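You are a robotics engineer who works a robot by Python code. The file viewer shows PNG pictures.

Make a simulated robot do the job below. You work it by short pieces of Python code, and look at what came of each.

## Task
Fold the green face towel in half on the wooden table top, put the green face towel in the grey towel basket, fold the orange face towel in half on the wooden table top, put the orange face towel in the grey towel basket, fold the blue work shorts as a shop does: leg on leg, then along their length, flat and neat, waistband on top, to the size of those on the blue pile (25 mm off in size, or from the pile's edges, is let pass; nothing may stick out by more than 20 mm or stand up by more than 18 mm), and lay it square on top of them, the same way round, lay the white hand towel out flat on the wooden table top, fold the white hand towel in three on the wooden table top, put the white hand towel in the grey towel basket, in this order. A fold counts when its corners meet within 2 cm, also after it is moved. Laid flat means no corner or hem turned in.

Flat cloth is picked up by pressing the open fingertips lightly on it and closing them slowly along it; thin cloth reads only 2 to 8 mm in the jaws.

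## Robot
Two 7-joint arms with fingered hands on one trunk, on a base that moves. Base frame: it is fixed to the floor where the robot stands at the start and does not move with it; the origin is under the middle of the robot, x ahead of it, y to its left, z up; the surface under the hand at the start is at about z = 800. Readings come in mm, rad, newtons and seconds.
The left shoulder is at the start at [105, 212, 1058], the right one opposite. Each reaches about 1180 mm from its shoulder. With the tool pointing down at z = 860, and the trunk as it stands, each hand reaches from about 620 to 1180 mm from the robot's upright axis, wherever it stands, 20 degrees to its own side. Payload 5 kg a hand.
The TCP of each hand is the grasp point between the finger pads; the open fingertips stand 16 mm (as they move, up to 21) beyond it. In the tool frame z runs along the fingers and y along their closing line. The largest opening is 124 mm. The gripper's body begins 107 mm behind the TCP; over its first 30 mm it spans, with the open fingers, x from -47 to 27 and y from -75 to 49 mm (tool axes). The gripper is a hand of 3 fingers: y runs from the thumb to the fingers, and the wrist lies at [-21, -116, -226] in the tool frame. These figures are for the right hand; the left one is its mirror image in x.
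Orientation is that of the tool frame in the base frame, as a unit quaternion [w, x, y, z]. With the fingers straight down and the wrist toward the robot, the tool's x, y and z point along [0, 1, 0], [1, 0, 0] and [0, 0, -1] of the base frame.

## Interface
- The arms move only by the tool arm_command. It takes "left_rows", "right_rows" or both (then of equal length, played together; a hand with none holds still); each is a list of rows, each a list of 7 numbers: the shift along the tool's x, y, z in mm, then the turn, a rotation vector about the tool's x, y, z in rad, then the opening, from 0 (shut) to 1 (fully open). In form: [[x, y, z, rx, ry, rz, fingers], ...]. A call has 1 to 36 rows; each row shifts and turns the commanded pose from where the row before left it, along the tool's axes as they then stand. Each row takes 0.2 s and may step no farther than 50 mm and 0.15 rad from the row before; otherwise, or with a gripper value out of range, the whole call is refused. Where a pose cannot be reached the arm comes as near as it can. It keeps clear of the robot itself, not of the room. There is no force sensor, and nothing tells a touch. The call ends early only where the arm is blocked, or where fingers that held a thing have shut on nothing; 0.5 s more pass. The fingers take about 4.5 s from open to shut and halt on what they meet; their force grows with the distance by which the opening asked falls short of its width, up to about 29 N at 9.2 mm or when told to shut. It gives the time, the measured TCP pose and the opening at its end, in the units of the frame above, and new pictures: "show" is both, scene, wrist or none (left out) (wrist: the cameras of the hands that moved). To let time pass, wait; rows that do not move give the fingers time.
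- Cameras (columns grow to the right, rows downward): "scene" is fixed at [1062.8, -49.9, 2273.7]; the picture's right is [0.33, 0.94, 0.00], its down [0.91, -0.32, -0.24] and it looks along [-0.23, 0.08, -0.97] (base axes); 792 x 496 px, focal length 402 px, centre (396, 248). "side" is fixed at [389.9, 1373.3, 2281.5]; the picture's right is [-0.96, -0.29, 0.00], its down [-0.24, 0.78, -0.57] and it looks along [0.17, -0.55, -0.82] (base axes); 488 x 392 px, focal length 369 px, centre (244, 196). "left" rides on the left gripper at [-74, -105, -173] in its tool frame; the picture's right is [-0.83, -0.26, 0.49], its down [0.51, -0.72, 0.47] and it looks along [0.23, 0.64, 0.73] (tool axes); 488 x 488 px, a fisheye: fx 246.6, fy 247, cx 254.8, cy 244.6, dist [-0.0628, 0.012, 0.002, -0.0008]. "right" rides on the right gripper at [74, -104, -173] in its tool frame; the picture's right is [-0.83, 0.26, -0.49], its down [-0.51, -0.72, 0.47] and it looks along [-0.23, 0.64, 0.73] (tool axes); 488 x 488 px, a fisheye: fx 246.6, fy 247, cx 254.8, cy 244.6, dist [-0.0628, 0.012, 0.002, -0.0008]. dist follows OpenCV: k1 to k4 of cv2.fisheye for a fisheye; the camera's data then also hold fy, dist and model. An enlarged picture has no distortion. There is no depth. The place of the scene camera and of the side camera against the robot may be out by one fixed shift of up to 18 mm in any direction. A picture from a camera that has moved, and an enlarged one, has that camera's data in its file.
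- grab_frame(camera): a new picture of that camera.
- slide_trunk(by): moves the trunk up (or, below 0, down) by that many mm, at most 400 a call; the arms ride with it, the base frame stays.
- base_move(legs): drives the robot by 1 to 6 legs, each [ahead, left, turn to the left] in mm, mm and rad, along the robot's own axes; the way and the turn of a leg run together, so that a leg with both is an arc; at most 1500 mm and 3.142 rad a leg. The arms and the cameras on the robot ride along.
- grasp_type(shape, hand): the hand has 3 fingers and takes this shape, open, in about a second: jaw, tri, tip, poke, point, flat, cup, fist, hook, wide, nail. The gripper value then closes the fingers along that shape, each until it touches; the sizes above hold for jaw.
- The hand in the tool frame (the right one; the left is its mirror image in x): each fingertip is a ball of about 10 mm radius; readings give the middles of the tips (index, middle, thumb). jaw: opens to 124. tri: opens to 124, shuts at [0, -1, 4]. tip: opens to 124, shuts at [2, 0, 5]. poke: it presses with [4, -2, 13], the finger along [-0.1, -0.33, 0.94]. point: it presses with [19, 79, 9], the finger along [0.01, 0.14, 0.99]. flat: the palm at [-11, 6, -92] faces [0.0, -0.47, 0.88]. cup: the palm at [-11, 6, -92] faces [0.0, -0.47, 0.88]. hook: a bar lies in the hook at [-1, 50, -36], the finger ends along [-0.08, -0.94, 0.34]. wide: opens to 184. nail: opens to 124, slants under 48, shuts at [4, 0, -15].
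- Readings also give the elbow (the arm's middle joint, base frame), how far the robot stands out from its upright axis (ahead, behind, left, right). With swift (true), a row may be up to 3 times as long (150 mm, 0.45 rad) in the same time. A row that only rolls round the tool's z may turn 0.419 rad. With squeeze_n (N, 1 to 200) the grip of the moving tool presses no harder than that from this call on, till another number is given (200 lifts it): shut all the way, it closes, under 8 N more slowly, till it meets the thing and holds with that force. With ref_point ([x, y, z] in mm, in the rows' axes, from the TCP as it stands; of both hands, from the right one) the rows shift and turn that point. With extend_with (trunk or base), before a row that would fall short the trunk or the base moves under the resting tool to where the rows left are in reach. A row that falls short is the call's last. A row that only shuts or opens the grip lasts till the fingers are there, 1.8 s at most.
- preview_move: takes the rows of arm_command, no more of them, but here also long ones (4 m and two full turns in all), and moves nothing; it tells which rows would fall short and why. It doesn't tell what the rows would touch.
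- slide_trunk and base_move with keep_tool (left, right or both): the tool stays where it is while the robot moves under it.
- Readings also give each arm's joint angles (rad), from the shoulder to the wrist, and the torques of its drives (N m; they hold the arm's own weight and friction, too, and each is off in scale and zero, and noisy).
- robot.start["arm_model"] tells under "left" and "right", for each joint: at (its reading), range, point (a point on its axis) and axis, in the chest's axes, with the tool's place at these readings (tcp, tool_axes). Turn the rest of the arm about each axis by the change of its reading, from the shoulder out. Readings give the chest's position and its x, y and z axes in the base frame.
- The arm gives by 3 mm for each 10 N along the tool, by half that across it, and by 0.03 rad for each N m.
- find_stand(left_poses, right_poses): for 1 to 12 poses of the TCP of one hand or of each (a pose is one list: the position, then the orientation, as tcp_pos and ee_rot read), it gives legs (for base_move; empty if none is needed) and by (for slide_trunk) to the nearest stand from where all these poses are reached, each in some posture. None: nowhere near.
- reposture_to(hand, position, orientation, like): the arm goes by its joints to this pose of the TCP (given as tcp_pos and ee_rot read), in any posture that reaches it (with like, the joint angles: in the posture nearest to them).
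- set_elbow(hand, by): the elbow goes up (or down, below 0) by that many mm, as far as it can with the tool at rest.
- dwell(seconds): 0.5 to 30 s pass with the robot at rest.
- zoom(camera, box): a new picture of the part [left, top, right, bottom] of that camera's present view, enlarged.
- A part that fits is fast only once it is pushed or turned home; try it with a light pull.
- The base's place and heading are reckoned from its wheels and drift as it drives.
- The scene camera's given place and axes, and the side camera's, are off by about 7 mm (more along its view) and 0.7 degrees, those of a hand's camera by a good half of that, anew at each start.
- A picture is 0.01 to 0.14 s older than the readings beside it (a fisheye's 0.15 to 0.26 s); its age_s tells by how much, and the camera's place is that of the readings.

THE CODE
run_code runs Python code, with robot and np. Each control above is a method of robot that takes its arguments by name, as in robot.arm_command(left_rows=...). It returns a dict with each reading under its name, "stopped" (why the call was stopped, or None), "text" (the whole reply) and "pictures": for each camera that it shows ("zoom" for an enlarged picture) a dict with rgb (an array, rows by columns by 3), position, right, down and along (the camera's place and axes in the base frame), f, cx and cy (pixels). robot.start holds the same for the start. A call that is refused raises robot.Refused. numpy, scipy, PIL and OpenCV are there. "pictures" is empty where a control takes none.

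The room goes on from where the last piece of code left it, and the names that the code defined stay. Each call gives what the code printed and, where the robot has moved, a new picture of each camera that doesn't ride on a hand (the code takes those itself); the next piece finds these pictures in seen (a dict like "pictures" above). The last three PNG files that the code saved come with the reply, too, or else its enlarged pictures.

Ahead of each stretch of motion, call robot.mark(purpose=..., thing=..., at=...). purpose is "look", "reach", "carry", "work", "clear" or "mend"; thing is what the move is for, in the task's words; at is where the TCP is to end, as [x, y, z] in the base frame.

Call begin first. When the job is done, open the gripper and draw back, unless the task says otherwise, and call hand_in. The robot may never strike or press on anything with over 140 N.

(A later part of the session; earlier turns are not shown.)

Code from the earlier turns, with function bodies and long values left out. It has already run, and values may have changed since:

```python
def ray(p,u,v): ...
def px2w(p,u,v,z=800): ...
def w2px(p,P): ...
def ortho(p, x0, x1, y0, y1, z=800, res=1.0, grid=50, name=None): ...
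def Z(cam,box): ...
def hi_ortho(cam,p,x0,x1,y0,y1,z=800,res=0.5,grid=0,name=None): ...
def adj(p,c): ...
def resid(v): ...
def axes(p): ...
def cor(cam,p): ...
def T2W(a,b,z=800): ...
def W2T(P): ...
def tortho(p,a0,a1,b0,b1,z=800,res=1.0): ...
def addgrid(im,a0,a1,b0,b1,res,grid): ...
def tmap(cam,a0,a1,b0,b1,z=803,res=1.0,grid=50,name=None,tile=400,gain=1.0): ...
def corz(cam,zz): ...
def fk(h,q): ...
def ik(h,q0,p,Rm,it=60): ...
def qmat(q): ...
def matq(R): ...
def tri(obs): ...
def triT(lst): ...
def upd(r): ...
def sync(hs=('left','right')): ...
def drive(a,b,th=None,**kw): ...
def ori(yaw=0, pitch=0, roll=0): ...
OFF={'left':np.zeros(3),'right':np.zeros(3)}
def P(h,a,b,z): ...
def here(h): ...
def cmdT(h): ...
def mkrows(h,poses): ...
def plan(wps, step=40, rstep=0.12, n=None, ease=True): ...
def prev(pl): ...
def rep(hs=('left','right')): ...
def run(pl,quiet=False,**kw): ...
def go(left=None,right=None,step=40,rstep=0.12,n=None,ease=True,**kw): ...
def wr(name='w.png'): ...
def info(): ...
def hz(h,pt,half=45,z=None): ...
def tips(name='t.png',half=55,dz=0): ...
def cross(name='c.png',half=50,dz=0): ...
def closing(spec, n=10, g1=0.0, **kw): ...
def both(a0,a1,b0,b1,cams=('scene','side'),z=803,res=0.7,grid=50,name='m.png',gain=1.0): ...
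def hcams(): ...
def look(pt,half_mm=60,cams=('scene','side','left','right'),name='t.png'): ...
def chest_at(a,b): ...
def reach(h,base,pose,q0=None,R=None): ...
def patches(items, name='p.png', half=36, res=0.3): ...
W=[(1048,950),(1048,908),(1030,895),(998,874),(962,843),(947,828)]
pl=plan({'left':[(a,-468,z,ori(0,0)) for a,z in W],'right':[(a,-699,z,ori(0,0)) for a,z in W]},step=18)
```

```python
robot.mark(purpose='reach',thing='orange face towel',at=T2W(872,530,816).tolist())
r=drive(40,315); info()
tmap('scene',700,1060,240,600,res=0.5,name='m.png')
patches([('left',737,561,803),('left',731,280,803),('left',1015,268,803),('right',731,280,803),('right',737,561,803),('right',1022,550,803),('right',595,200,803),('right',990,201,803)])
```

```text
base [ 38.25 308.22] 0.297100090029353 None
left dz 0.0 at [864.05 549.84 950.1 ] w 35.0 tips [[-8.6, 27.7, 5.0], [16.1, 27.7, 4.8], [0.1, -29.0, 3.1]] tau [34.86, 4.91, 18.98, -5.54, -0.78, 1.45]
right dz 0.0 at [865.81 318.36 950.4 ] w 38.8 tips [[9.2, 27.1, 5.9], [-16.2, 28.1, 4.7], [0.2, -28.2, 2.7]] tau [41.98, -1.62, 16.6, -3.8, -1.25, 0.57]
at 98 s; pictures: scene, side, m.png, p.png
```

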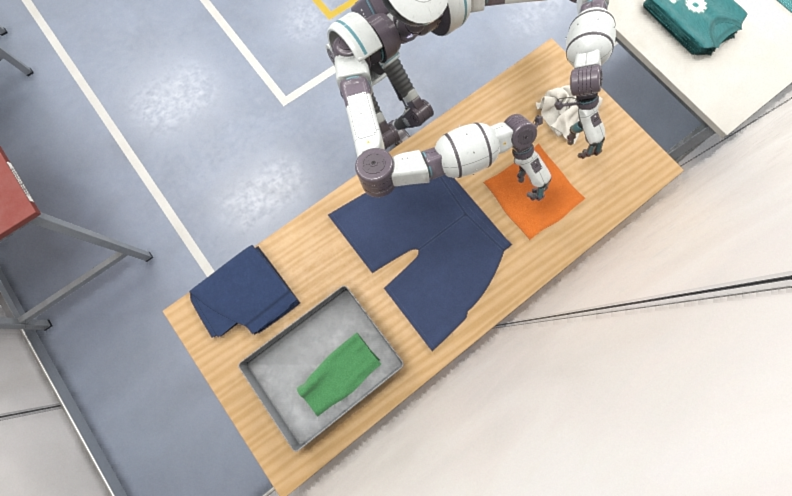

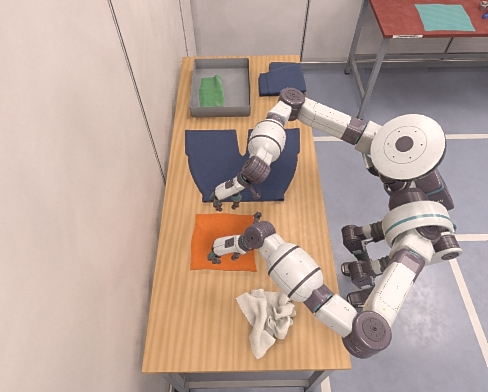

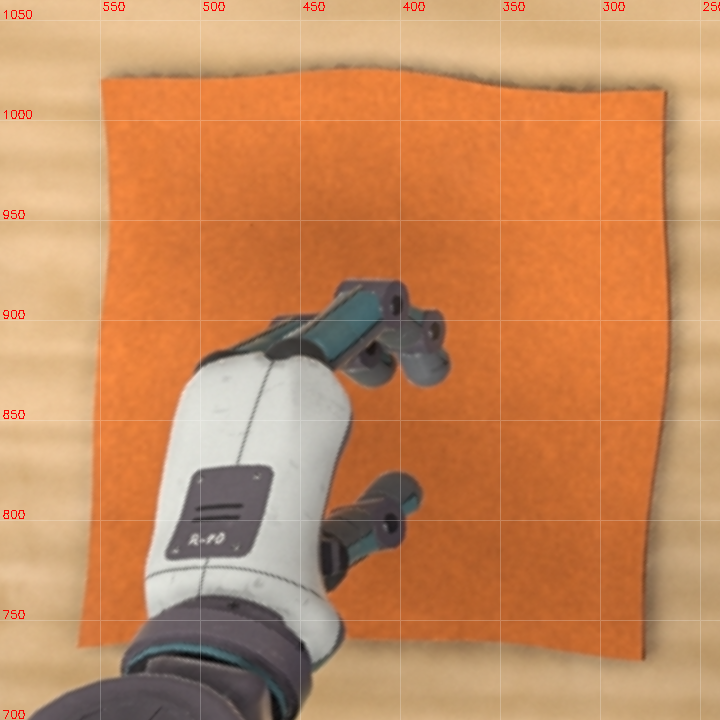

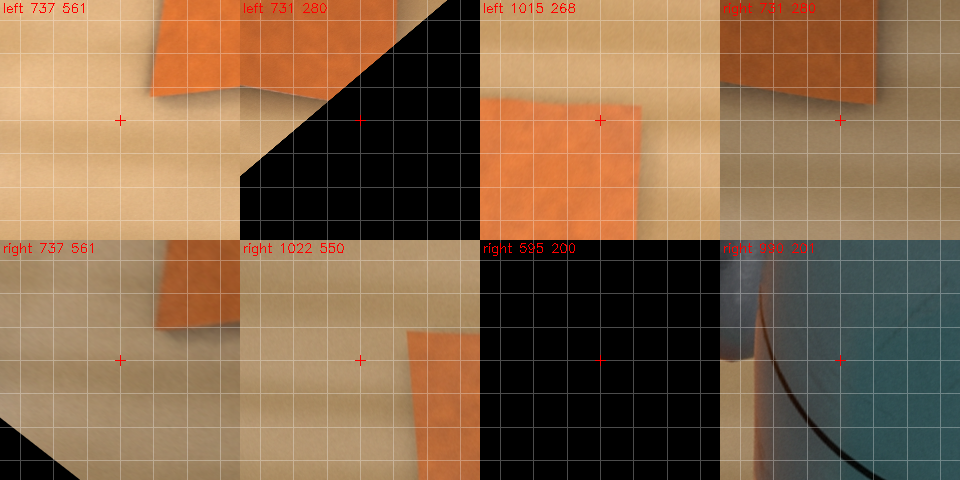

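```python
for h in OFF: OFF[h]+=[-6.5,11,0]
Y=ori(-1.5,2)
go(left=[(873,530,850,Y,0.29),(873,527,828,Y),(873,527,812.5,Y)],right=[(867,294,850,Y,0.29),(867,291,828,Y),(867,291,812.5,Y)],step=22,quiet=True); info(); cross(half=50,dz=10,name='c0.png')
patches([('left',737,561,803),('left',1015,268,803),('right',731,280,803),('right',1022,550,803)])
```

```text
left dz 3.2 at [872.39 525.82 815.7 ] w 35.3 tips [[-8.6, 27.7, 5.0], [16.1, 27.7, 4.8], [0.1, -29.0, 3.1]] tau [34.27, 1.58, 16.5, -2.62, -0.33, 0.74]
right dz 4.6 at [866.5  290.65 817.1 ] w 34.9 tips [[9.2, 27.1, 5.9], [-16.0, 27.6, 5.0], [-1.1, -27.7, 4.6]] tau [36.23, -1.4, 12.36, 0.44, -0.32, -0.09]
at 100 s; pictures: scene, side, c0.png, p.png
```

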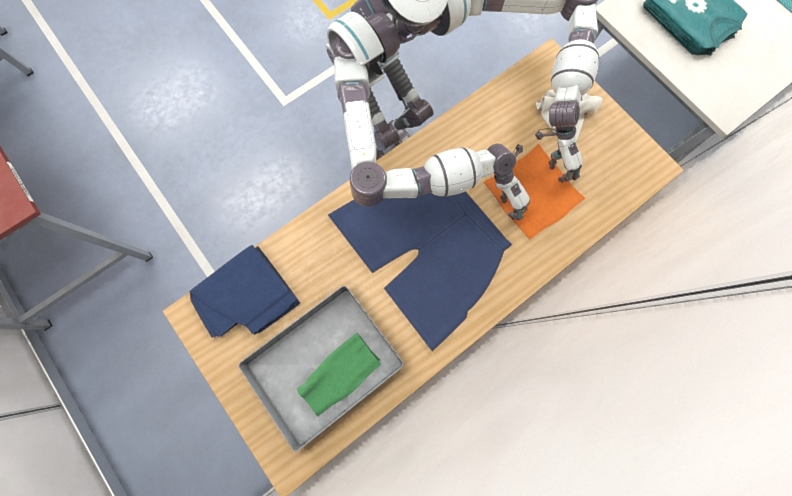

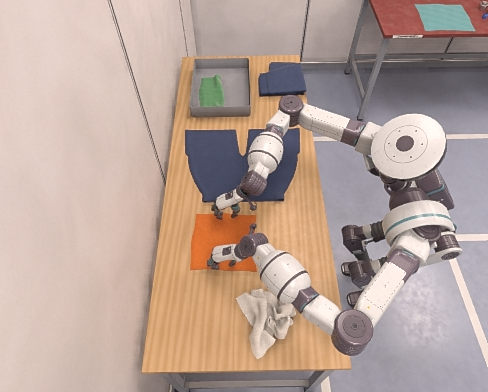

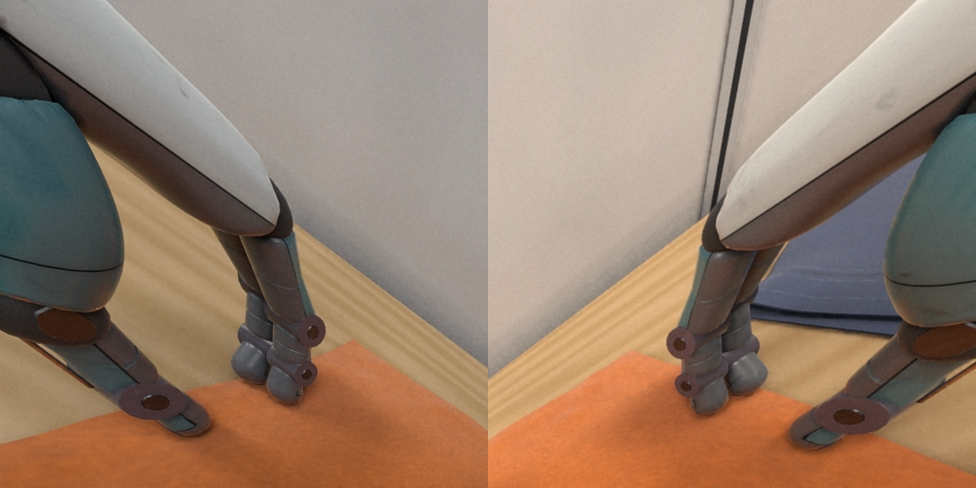

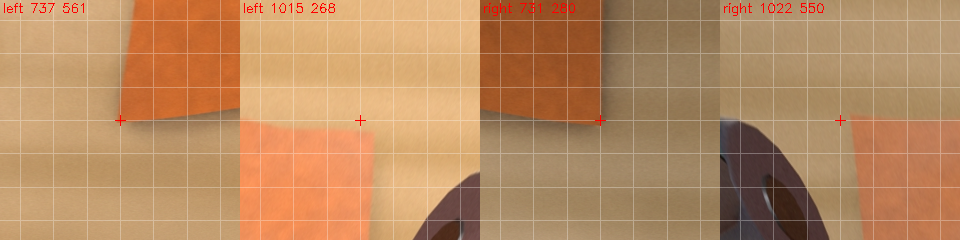

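```python
robot.mark(purpose='work',thing='orange face towel',at=T2W(873,527,811).tolist())
closing({'left':(873,527,809.5),'right':(867,291,810.5)},n=9,quiet=True,squeeze_n=12); info(); cross(half=50,dz=10)
patches([('left',737+18,561,803),('side',1022-15,550,803),('right',731+18,280,803),('scene',1015-15,268,803)])
```

```text
left dz 3.6 at [872.41 526.24 813.1 ] w 13.9 tips [[-9.1, 14.2, 3.3], [16.4, 14.0, 2.4], [-1.3, -8.2, 0.9]] tau [33.25, 0.67, 16.17, -2.88, -0.38, 0.46]
right dz 5.3 at [867.29 290.51 815.8 ] w 11.5 tips [[8.0, 13.0, 3.3], [-16.3, 12.7, 3.3], [-0.3, -9.0, 1.5]] tau [37.47, -0.19, 15.0, -0.72, -0.45, 0.01]
at 103 s; pictures: scene, side, c.png, p.png
```

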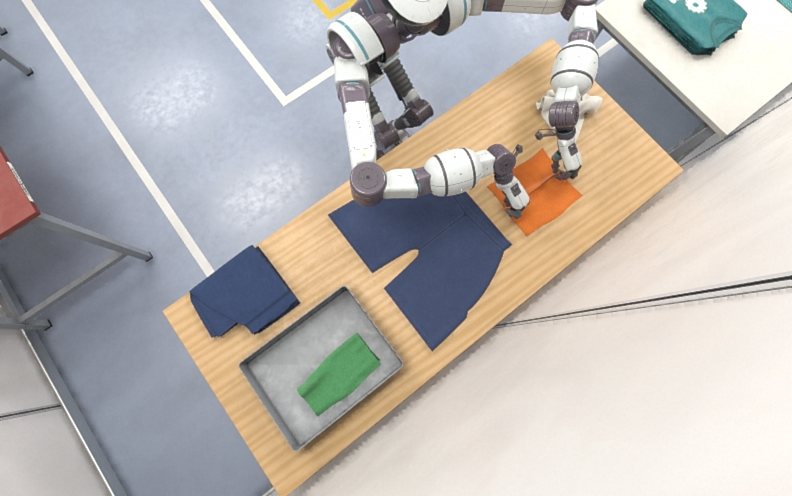

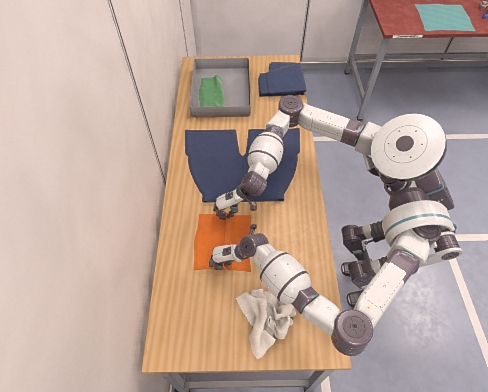

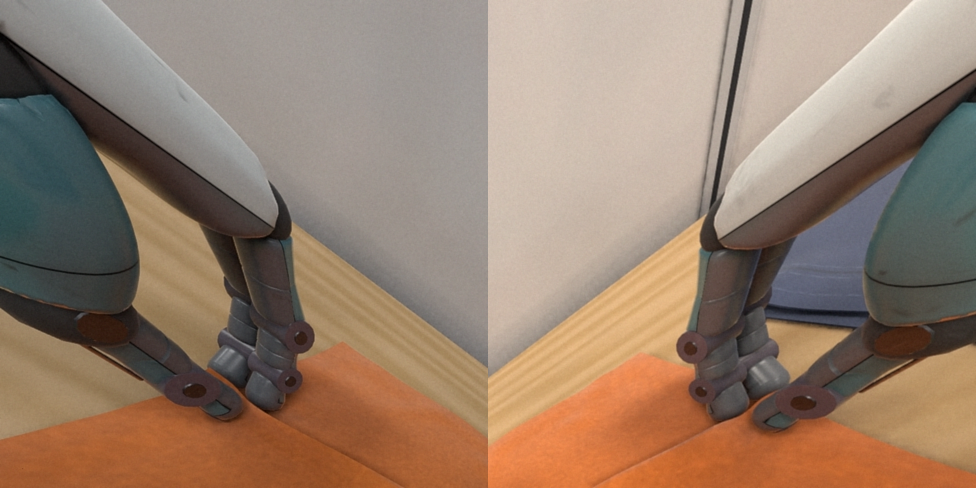

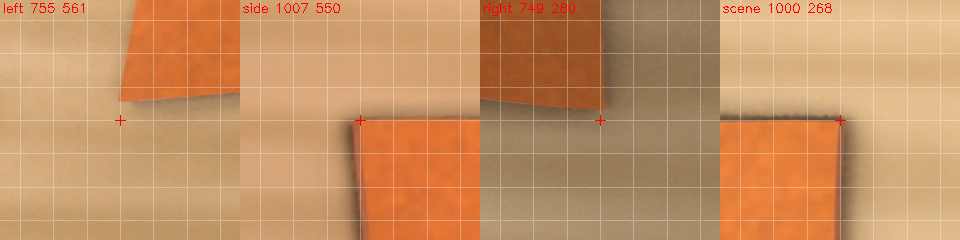

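```python
robot.mark(purpose='work',thing='orange face towel',at=T2W(850,526,958).tolist())
Y=ori(-1.5,0)
go(left=[(872,527,850,Y),(850,526,960,Y)],right=[(866,291,850,Y),(844,292,960,Y)],step=22,quiet=True); info(); wr(); look((850,545,850),75,name='t1.png'); look((845,275,850),75,name='t2.png')
```

```text
left dz 0.2 at [850.65 524.65 960.2 ] w 5.7 tips [[-8.2, 13.1, 4.9], [15.8, 9.6, 2.9], [-0.4, -7.5, 2.0]] tau [36.03, 5.17, 19.17, -6.24, -0.73, 1.24]
right dz 0.6 at [844.26 290.9  960.6 ] w 7.6 tips [[8.7, 11.8, 3.8], [-16.1, 9.6, 2.8], [0.8, -7.4, 1.3]] tau [41.37, -1.94, 18.55, -1.45, -1.05, 0.46]
at 106 s; pictures: scene, side, w.png, t1.png, t2.png
```

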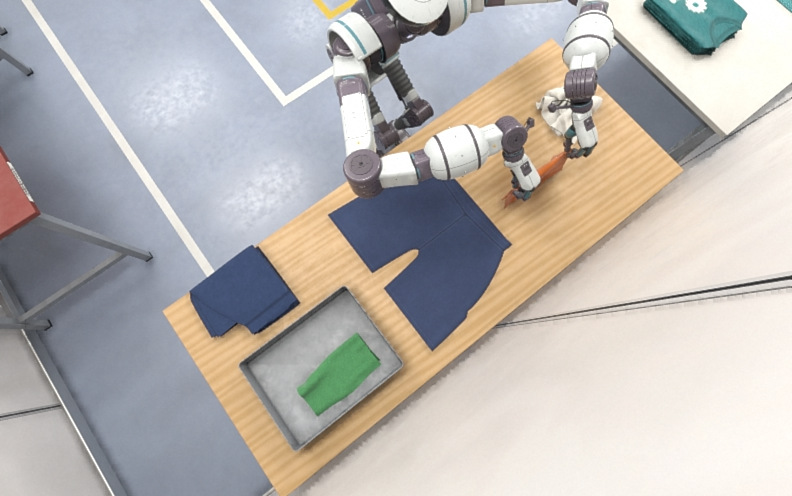

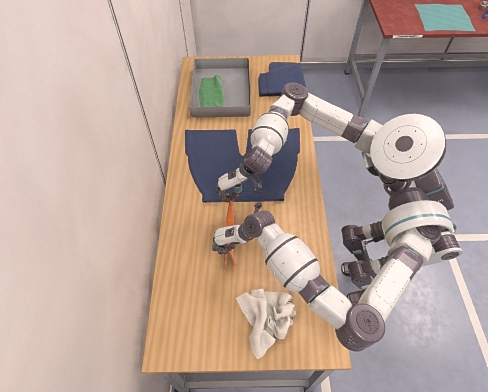

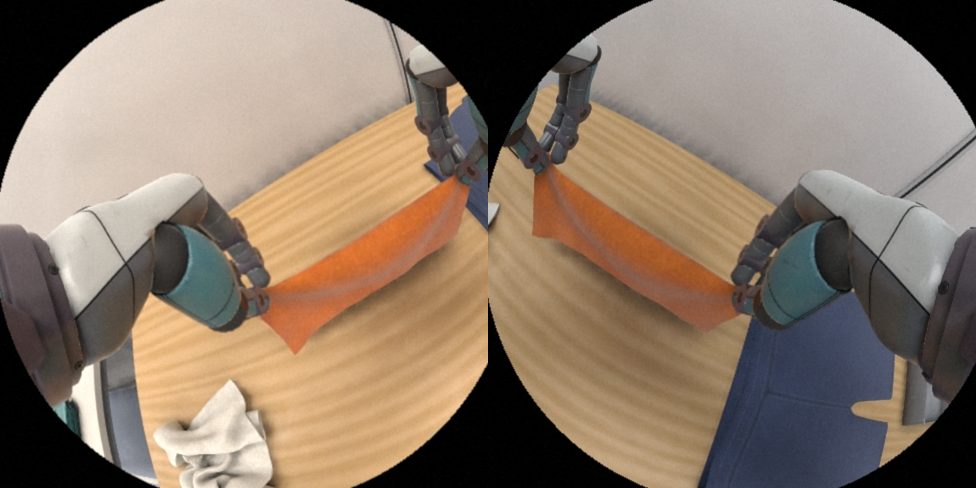

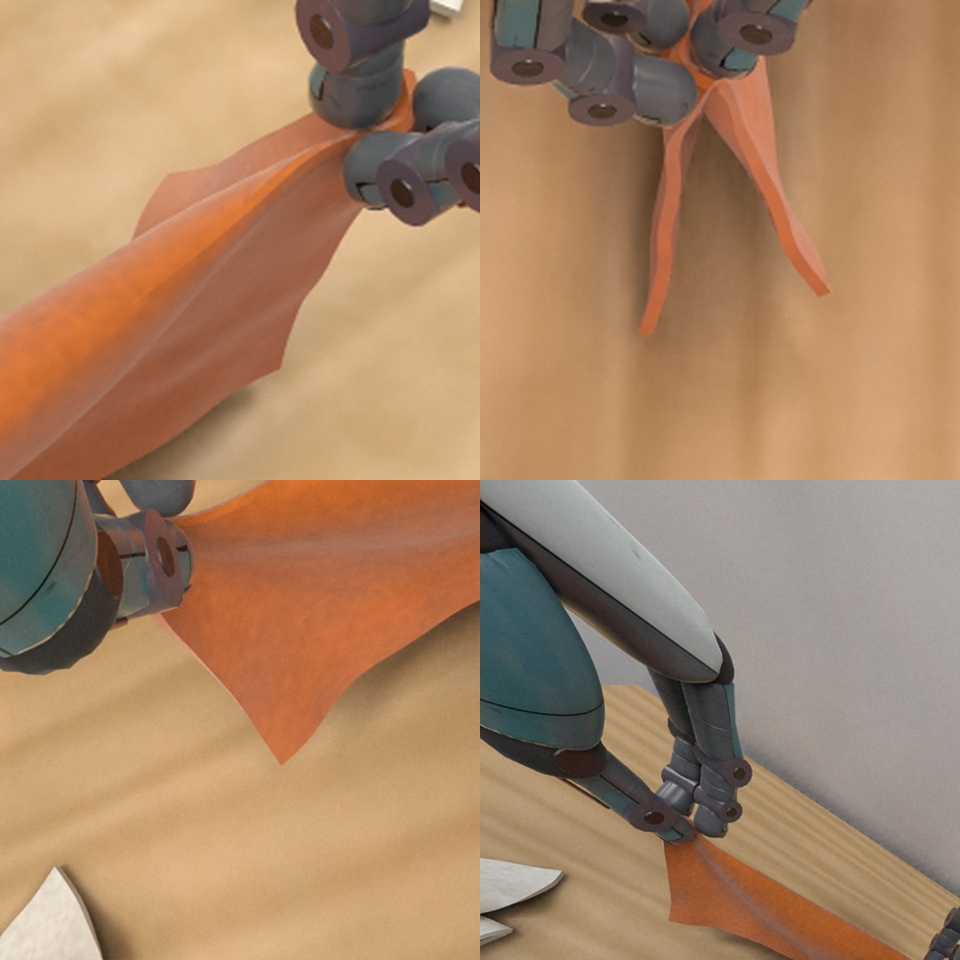

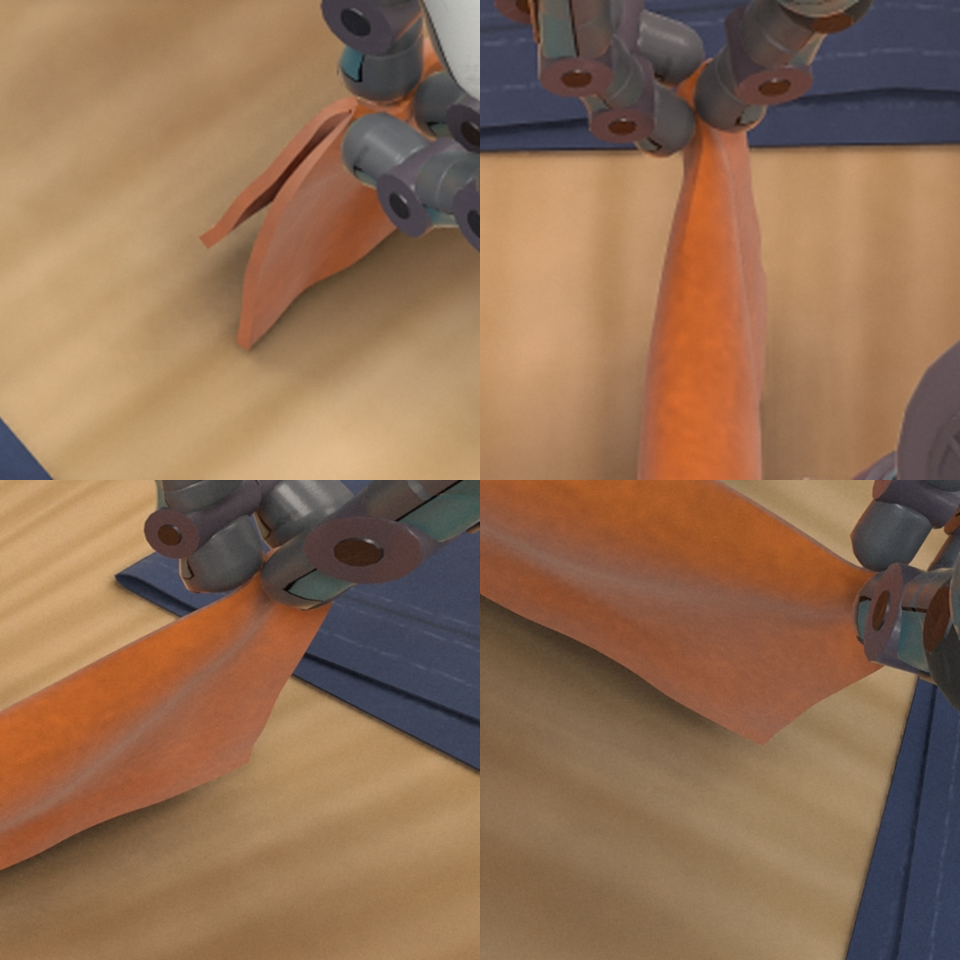

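```python
robot.mark(purpose='work',thing='orange face towel',at=T2W(1005,524,823).tolist())
W=[(880,949),(910,935),(945,902),(990,845),(1005,824)]
pl=plan({'left':[(a,526-0.025*(a-850),z) for a,z in W],'right':[(a-6,292-0.025*(a-850),z) for a,z in W]},step=17); r=prev(pl)
if 'every row' in r['text']:
    run(pl,quiet=True); info(); both(830,1060,230,590,z=805,res=0.6); both(830,1060,230,590,('left','right'),z=805,res=0.6,name='m2.png'); cross(half=55,dz=0)
```

```text
16 rows: every row is in reach
left fingertips at the last pose, as now bent (base frame): [[824.0, 782.0, 819.0], [814.0, 805.0, 821.0], [801.0, 784.0, 822.0]]
right fingertips at the last pose, as now bent (base frame): [[884.0, 569.0, 825.0], [888.0, 545.0, 826.0], [867.0, 557.0, 828.0]]
left dz 0.7 at [1005.91  521.3   824.7 ] w 5.7 tips [[-8.2, 13.1, 4.9], [15.8, 9.6, 2.9], [-0.4, -7.5, 2.0]] tau [44.81, 0.0, 17.93, -3.62, -0.65, 1.66]
right dz 1.1 at [999.15 287.03 825.1 ] w 7.6 tips [[8.7, 11.8, 3.8], [-16.1, 9.6, 2.8], [0.8, -7.4, 1.3]] tau [46.22, -2.21, 16.92, -1.11, -0.95, 0.83]
at 110 s; pictures: scene, side, m.png, m2.png, c.png
```

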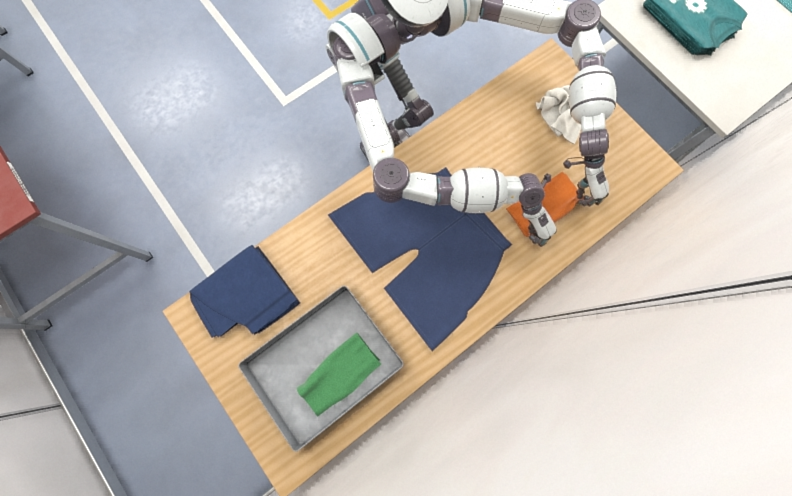

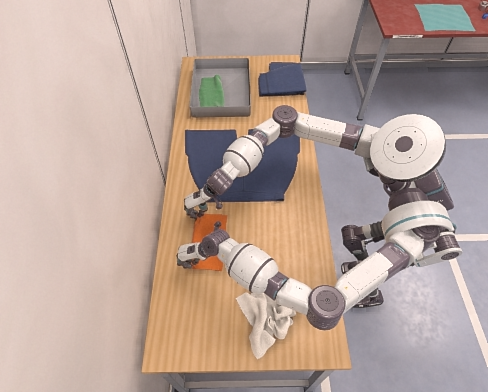

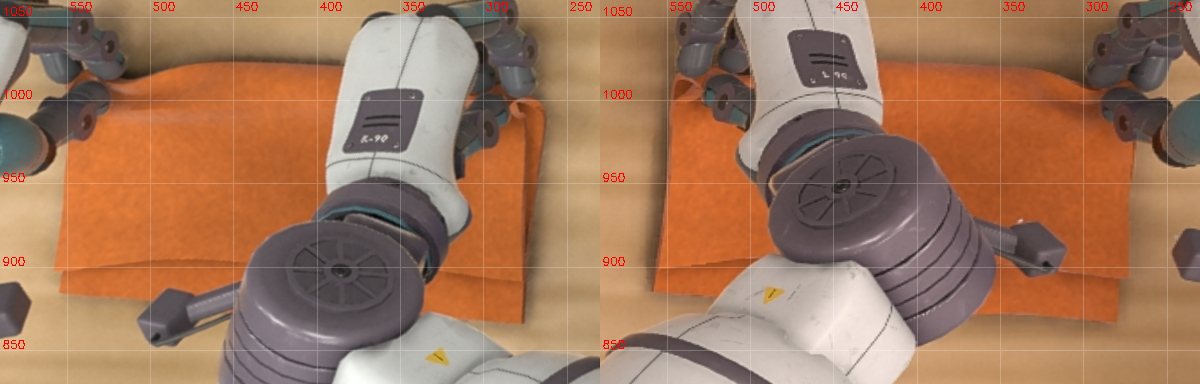

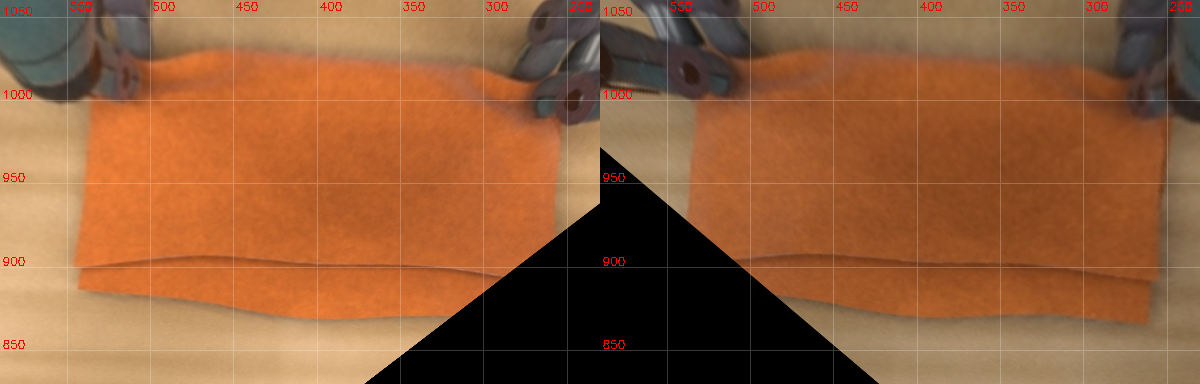

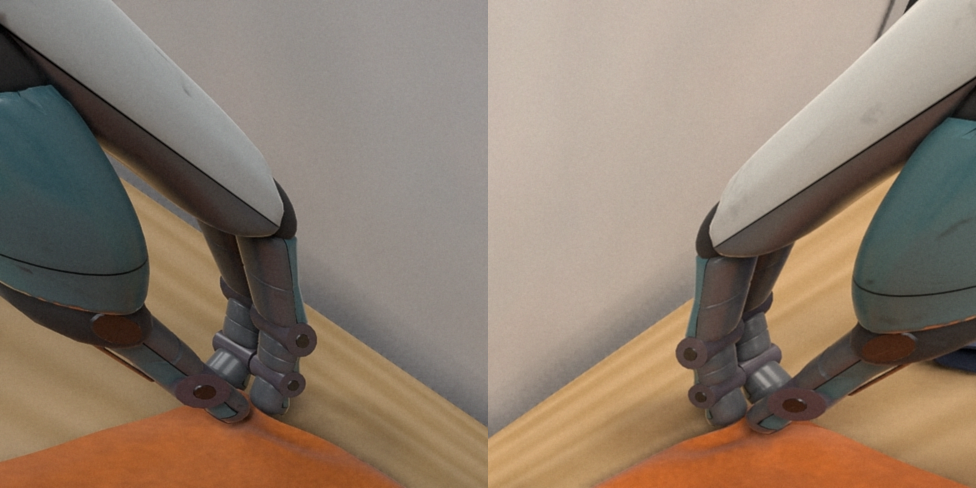

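```python
robot.mark(purpose='mend',thing='orange face towel',at=T2W(920,524,930).tolist())
go(left=[(990,523,847),(952,524,893),(920,524,930)],right=[(980,289,847),(938,290,893),(903,291,930)],step=17,quiet=True); info(); 
look((890,550,830),60,name='t1.png'); look((875,275,830),60,name='t2.png'); both(830,1060,230,590,('left','right'),z=805,res=0.6,name='m2.png')
```

```text
left dz -0.0 at [920.77 523.07 930.  ] w 5.7 tips [[-8.2, 13.1, 4.9], [15.8, 9.6, 2.9], [-0.4, -7.5, 2.0]] tau [40.72, 3.76, 19.49, -5.5, -0.54, 1.4]
right dz 0.3 at [903.07 290.33 930.3 ] w 7.6 tips [[8.7, 11.8, 3.8], [-16.1, 9.6, 2.8], [0.8, -7.4, 1.3]] tau [44.98, -2.18, 18.49, -2.06, -1.09, 0.74]
at 113 s; pictures: scene, side, t1.png, t2.png, m2.png
```

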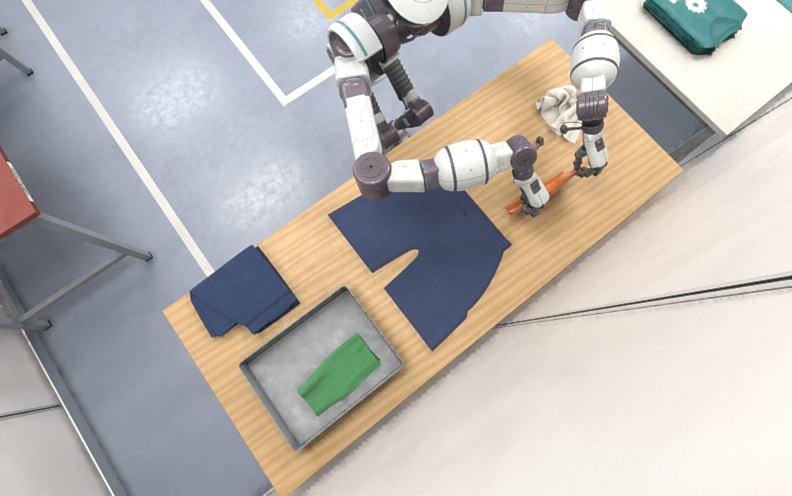

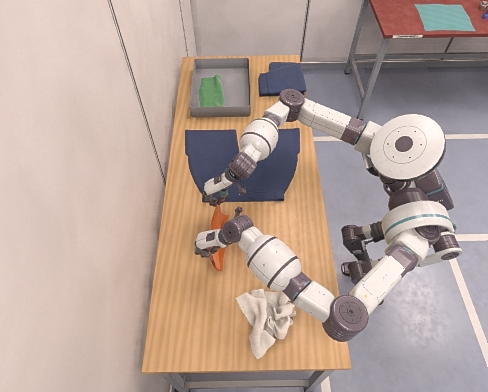

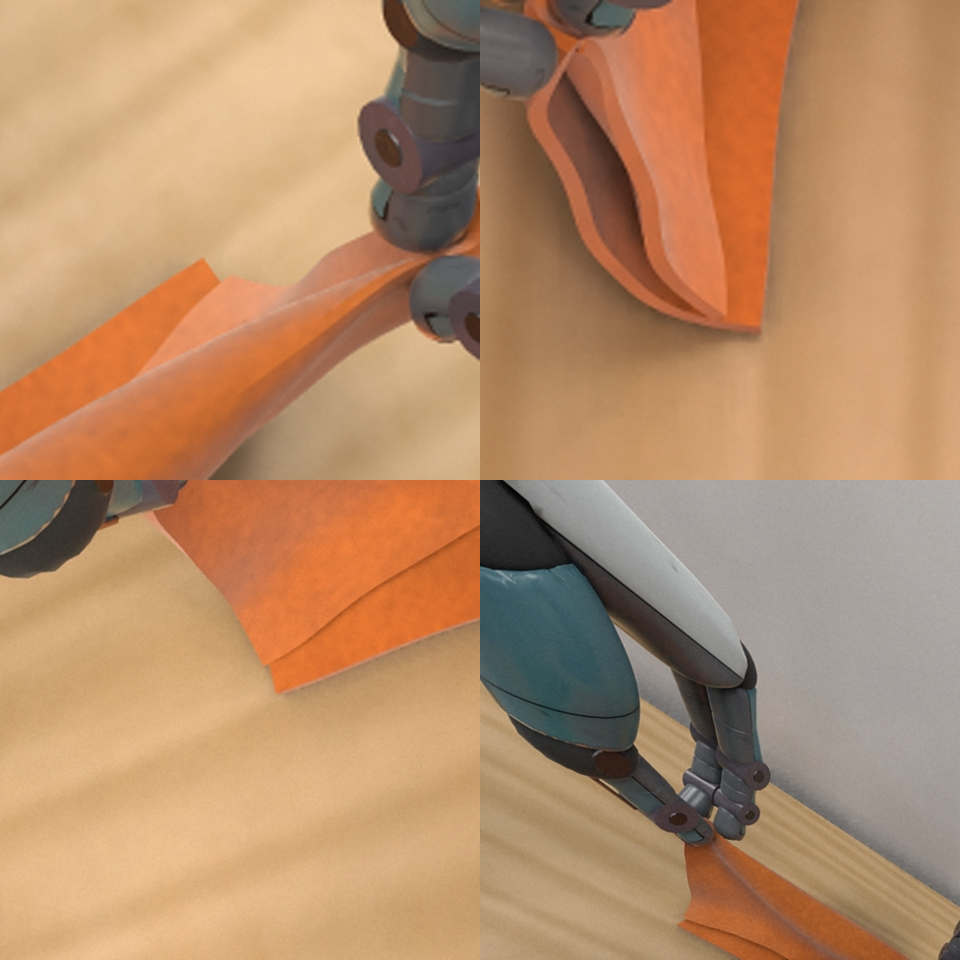

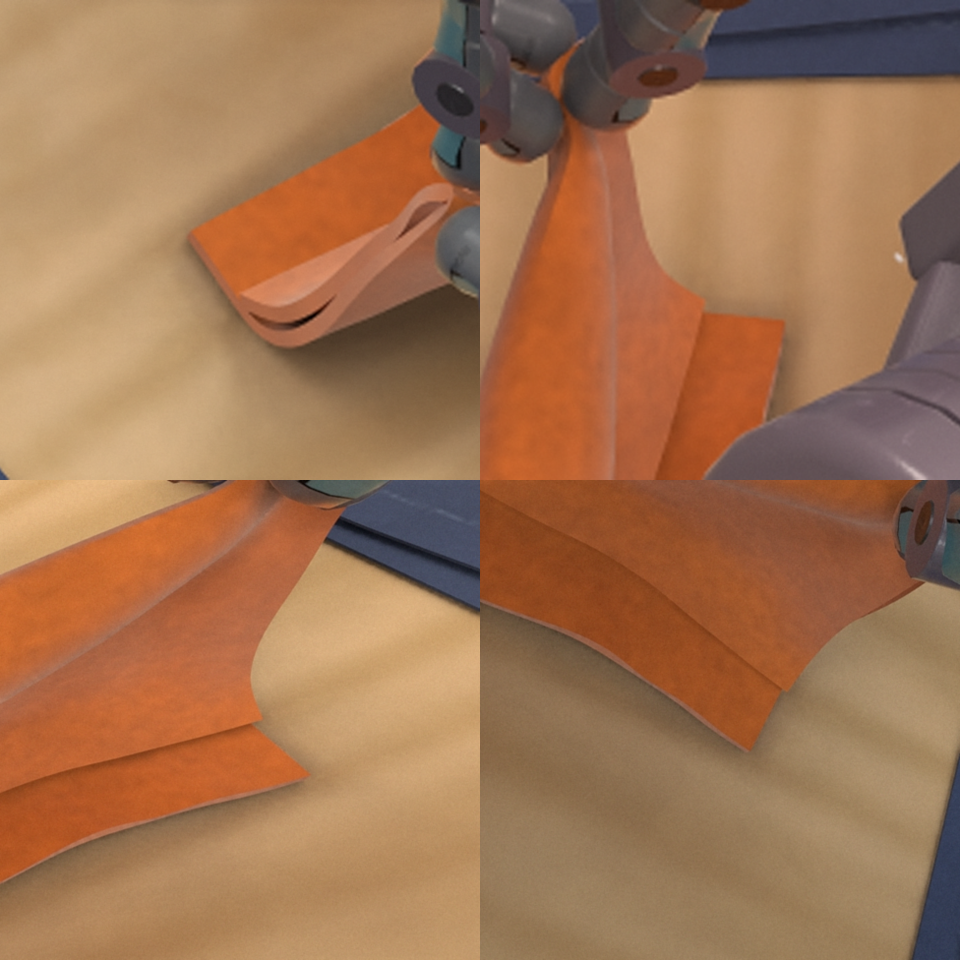

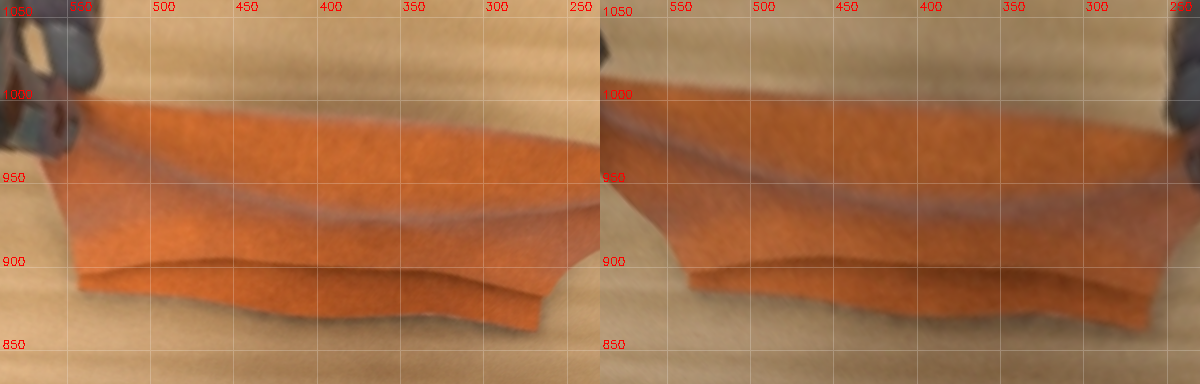

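```python
go(left=[(912,524,938)],right=[(888,292,941)],n=3,quiet=True); info(); 
look((885,550,830),60,name='t1.png'); look((870,275,830),60,name='t2.png'); both(830,1060,230,590,('left','right'),z=805,res=0.6,name='m2.png')
```

```text
left dz 0.8 at [912.74 522.54 938.8 ] w 5.7 tips [[-8.2, 13.1, 4.9], [15.8, 9.6, 2.9], [-0.4, -7.5, 2.0]] tau [40.08, 3.67, 19.44, -5.08, -0.63, 1.46]
right dz 1.0 at [887.82 290.49 942.  ] w 7.6 tips [[8.7, 11.8, 3.8], [-16.1, 9.6, 2.8], [0.8, -7.4, 1.3]] tau [44.32, -2.36, 17.43, -2.85, -1.04, 0.45]
at 115 s; pictures: scene, side, t1.png, t2.png, m2.png
```

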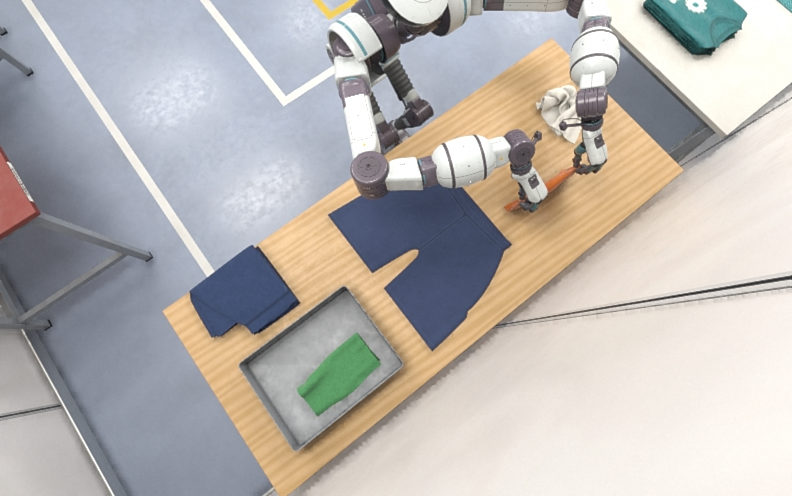

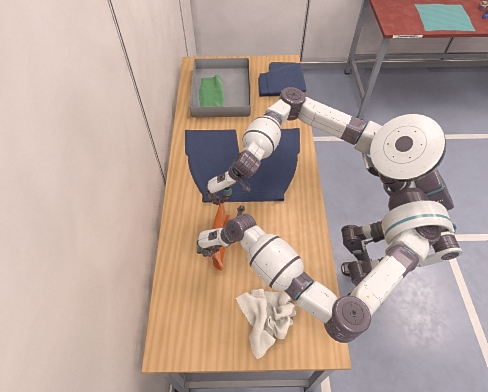

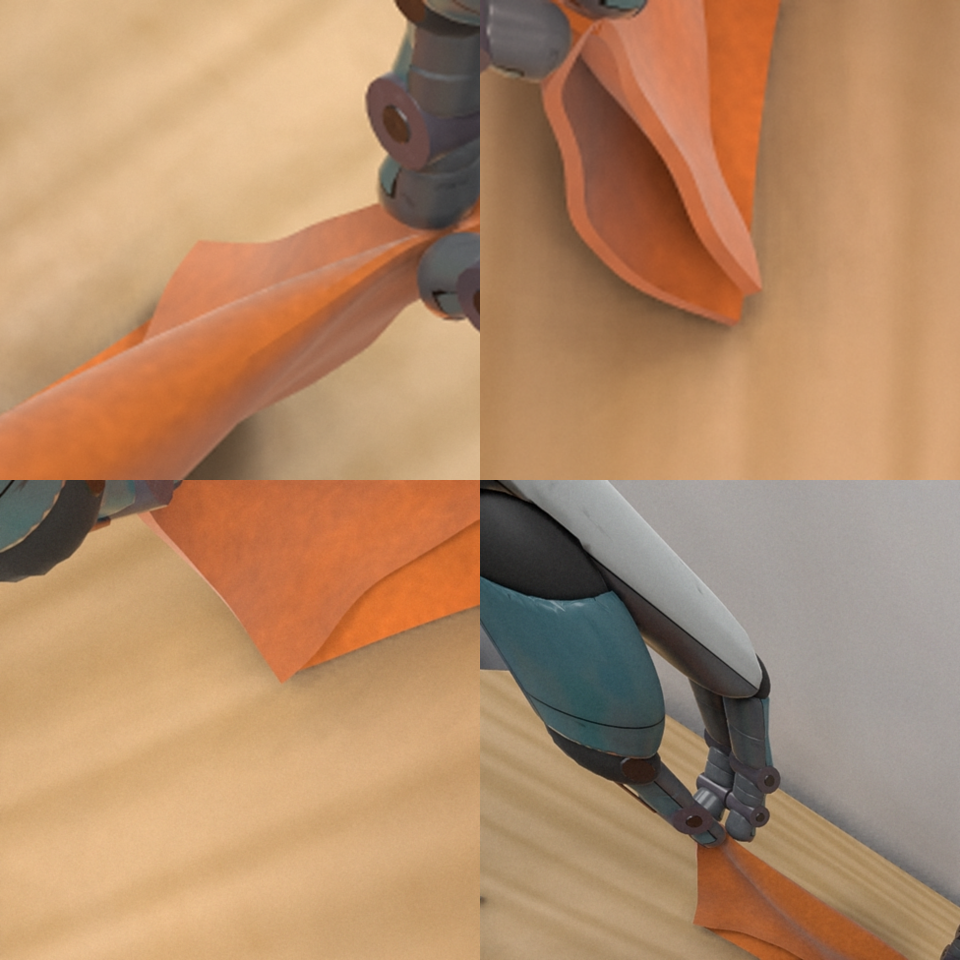

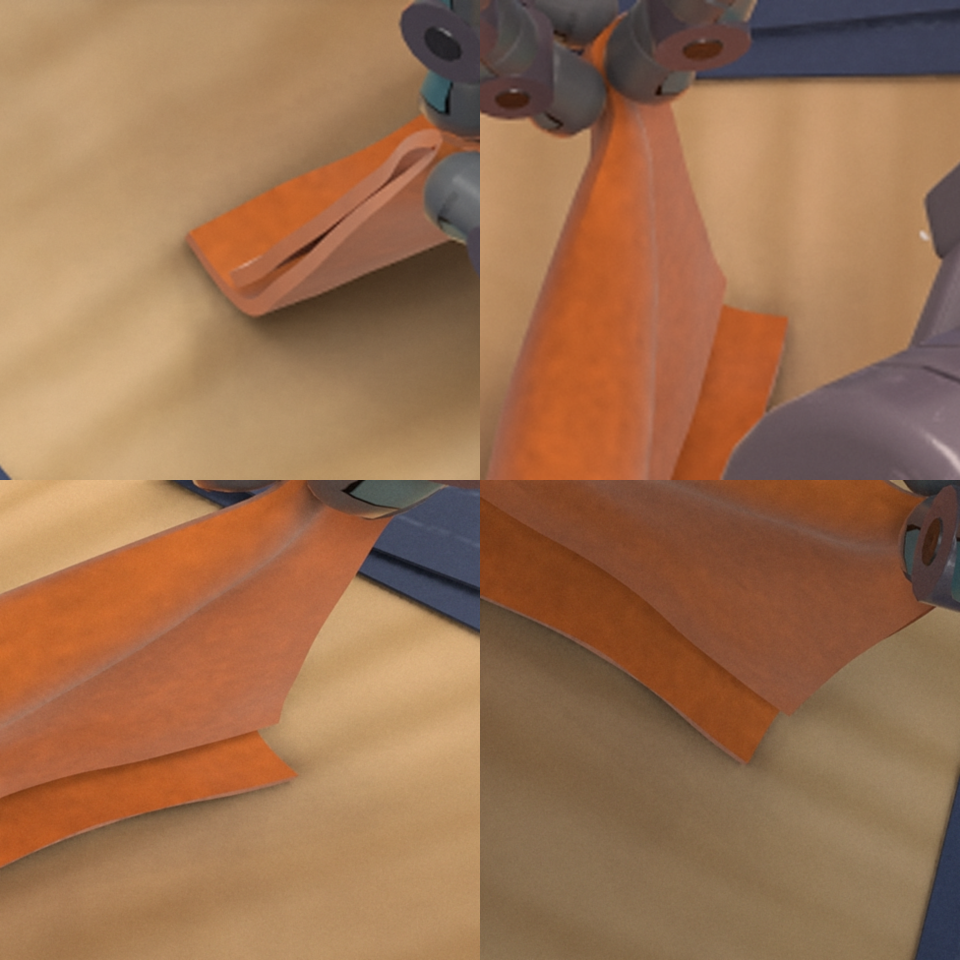

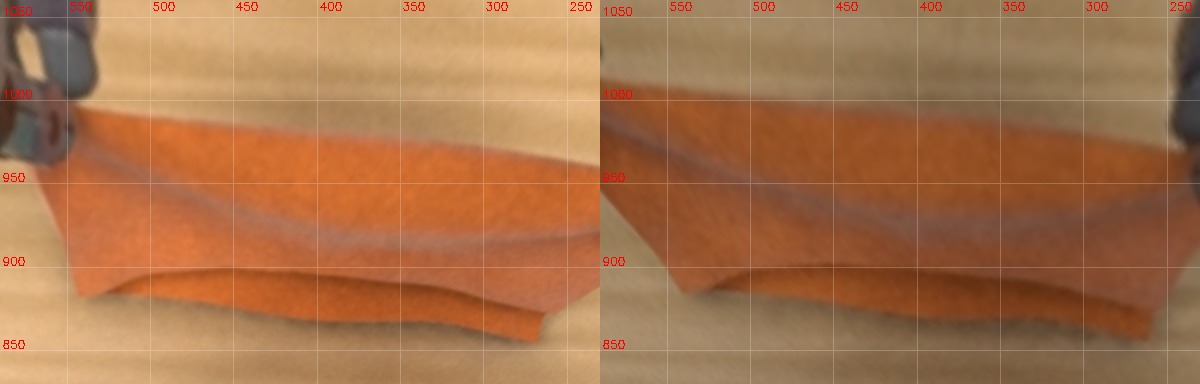

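```python
go(left=[(911,524,938),(912,524,922)],right=[(874,292,942),(872,292,922)],n=6,quiet=True); info(); 
look((860,275,830),60,name='t2.png'); both(810,1040,230,590,('left','right'),z=805,res=0.6,name='m2.png')
```

```text
left dz 0.5 at [912.84 522.51 922.5 ] w 5.7 tips [[-8.2, 13.1, 4.9], [15.8, 9.6, 2.9], [-0.4, -7.5, 2.0]] tau [39.66, 3.0, 19.32, -4.13, -0.86, 1.56]
right dz 0.5 at [872.72 291.12 922.5 ] w 7.6 tips [[8.7, 11.8, 3.8], [-16.1, 9.6, 2.8], [0.8, -7.4, 1.3]] tau [42.85, 0.23, 17.8, -1.71, -1.17, 0.66]
at 116 s; pictures: scene, side, t2.png, m2.png
```

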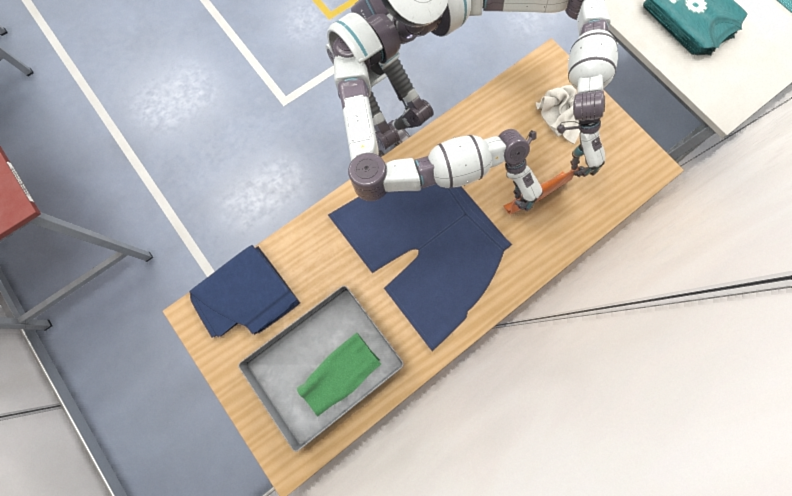

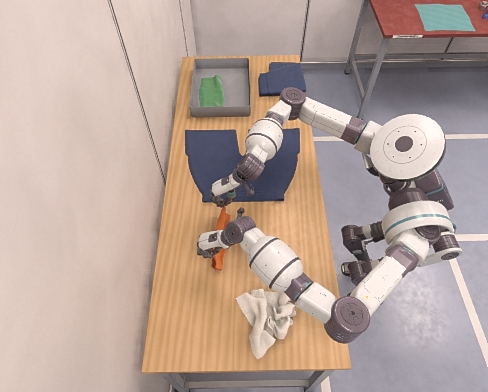

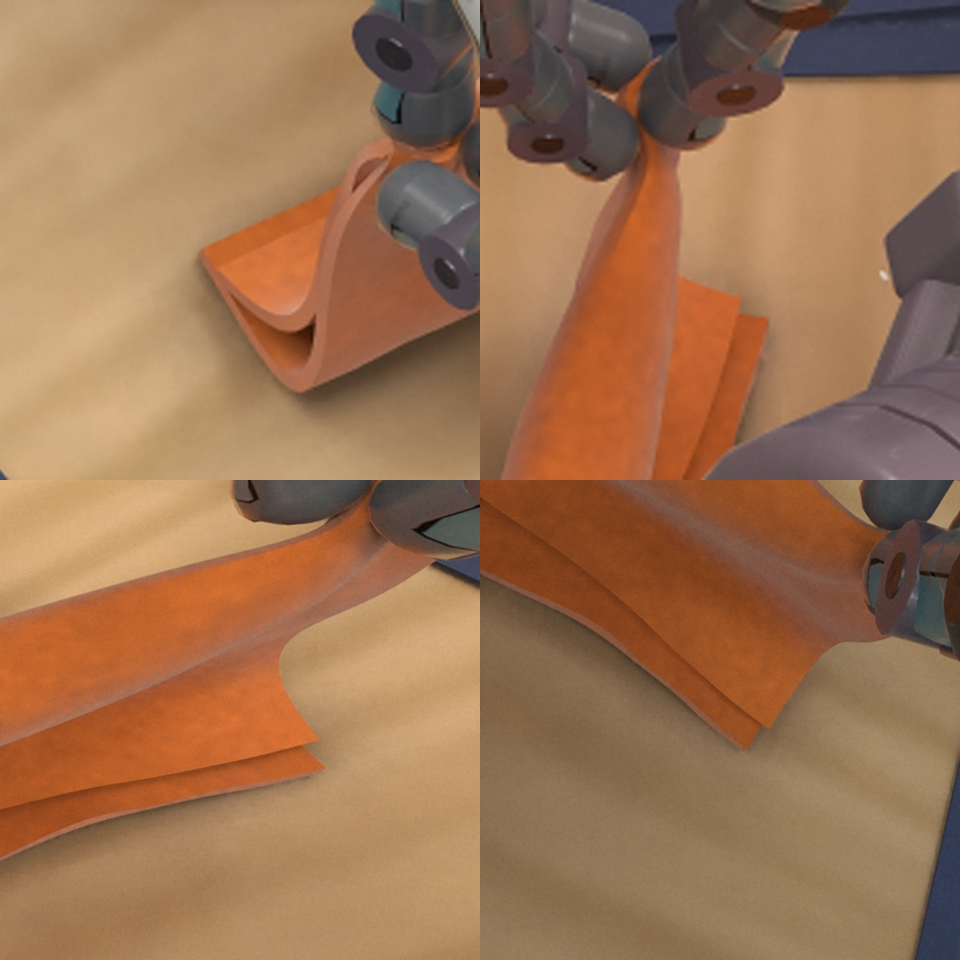

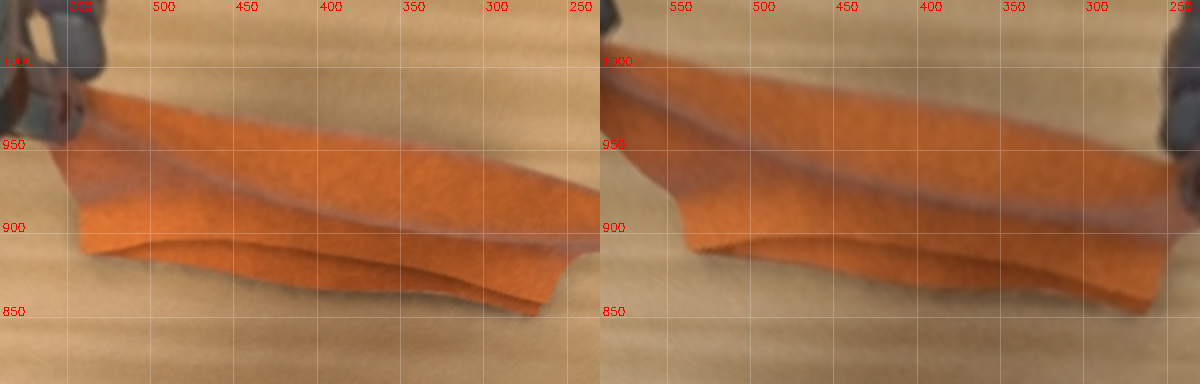

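```python
robot.mark(purpose='work',thing='orange face towel',at=T2W(993,521,824).tolist())
Y=ori(-6,0)
go(left=[(955,523,882,Y),(985,521,842,Y),(993,520,824,Y)],right=[(920,291,882,Y),(953,289,842,Y),(962,288,824,Y)],step=17,quiet=True); info()
both(810,1040,230,590,('left','right'),z=805,res=0.6,name='m2.png')
robot.mark(purpose='clear',thing='orange face towel',at=T2W(965,524,865).tolist())
closing({'left':(997,520,826),'right':(966,288,826)},n=5,g1=0.29,quiet=True)
go(left=[(996,520,845),(970,523,868,ori(-6,2))],right=[(965,288,845),(942,290,868,ori(-6,2))],step=20,quiet=True)
upd(robot.dwell(seconds=1.0))
both(810,1040,230,590,('left','right'),z=805,res=0.6,name='m3.png'); both(810,1040,230,590,z=805,res=0.6,name='m.png')
```

```text
left dz 1.3 at [992.7  519.25 825.3 ] w 5.7 tips [[-8.2, 13.1, 4.9], [15.8, 9.6, 2.9], [-0.4, -7.5, 2.0]] tau [43.73, 0.96, 17.97, -3.36, -0.59, 1.77]
right dz 1.8 at [961.99 287.12 825.8 ] w 7.6 tips [[8.7, 11.8, 3.8], [-16.1, 9.6, 2.8], [0.3, -7.1, 0.8]] tau [44.5, -2.19, 16.04, 0.03, -1.01, 0.51]
at 125 s; pictures: scene, side, m2.png, m3.png, m.png
```

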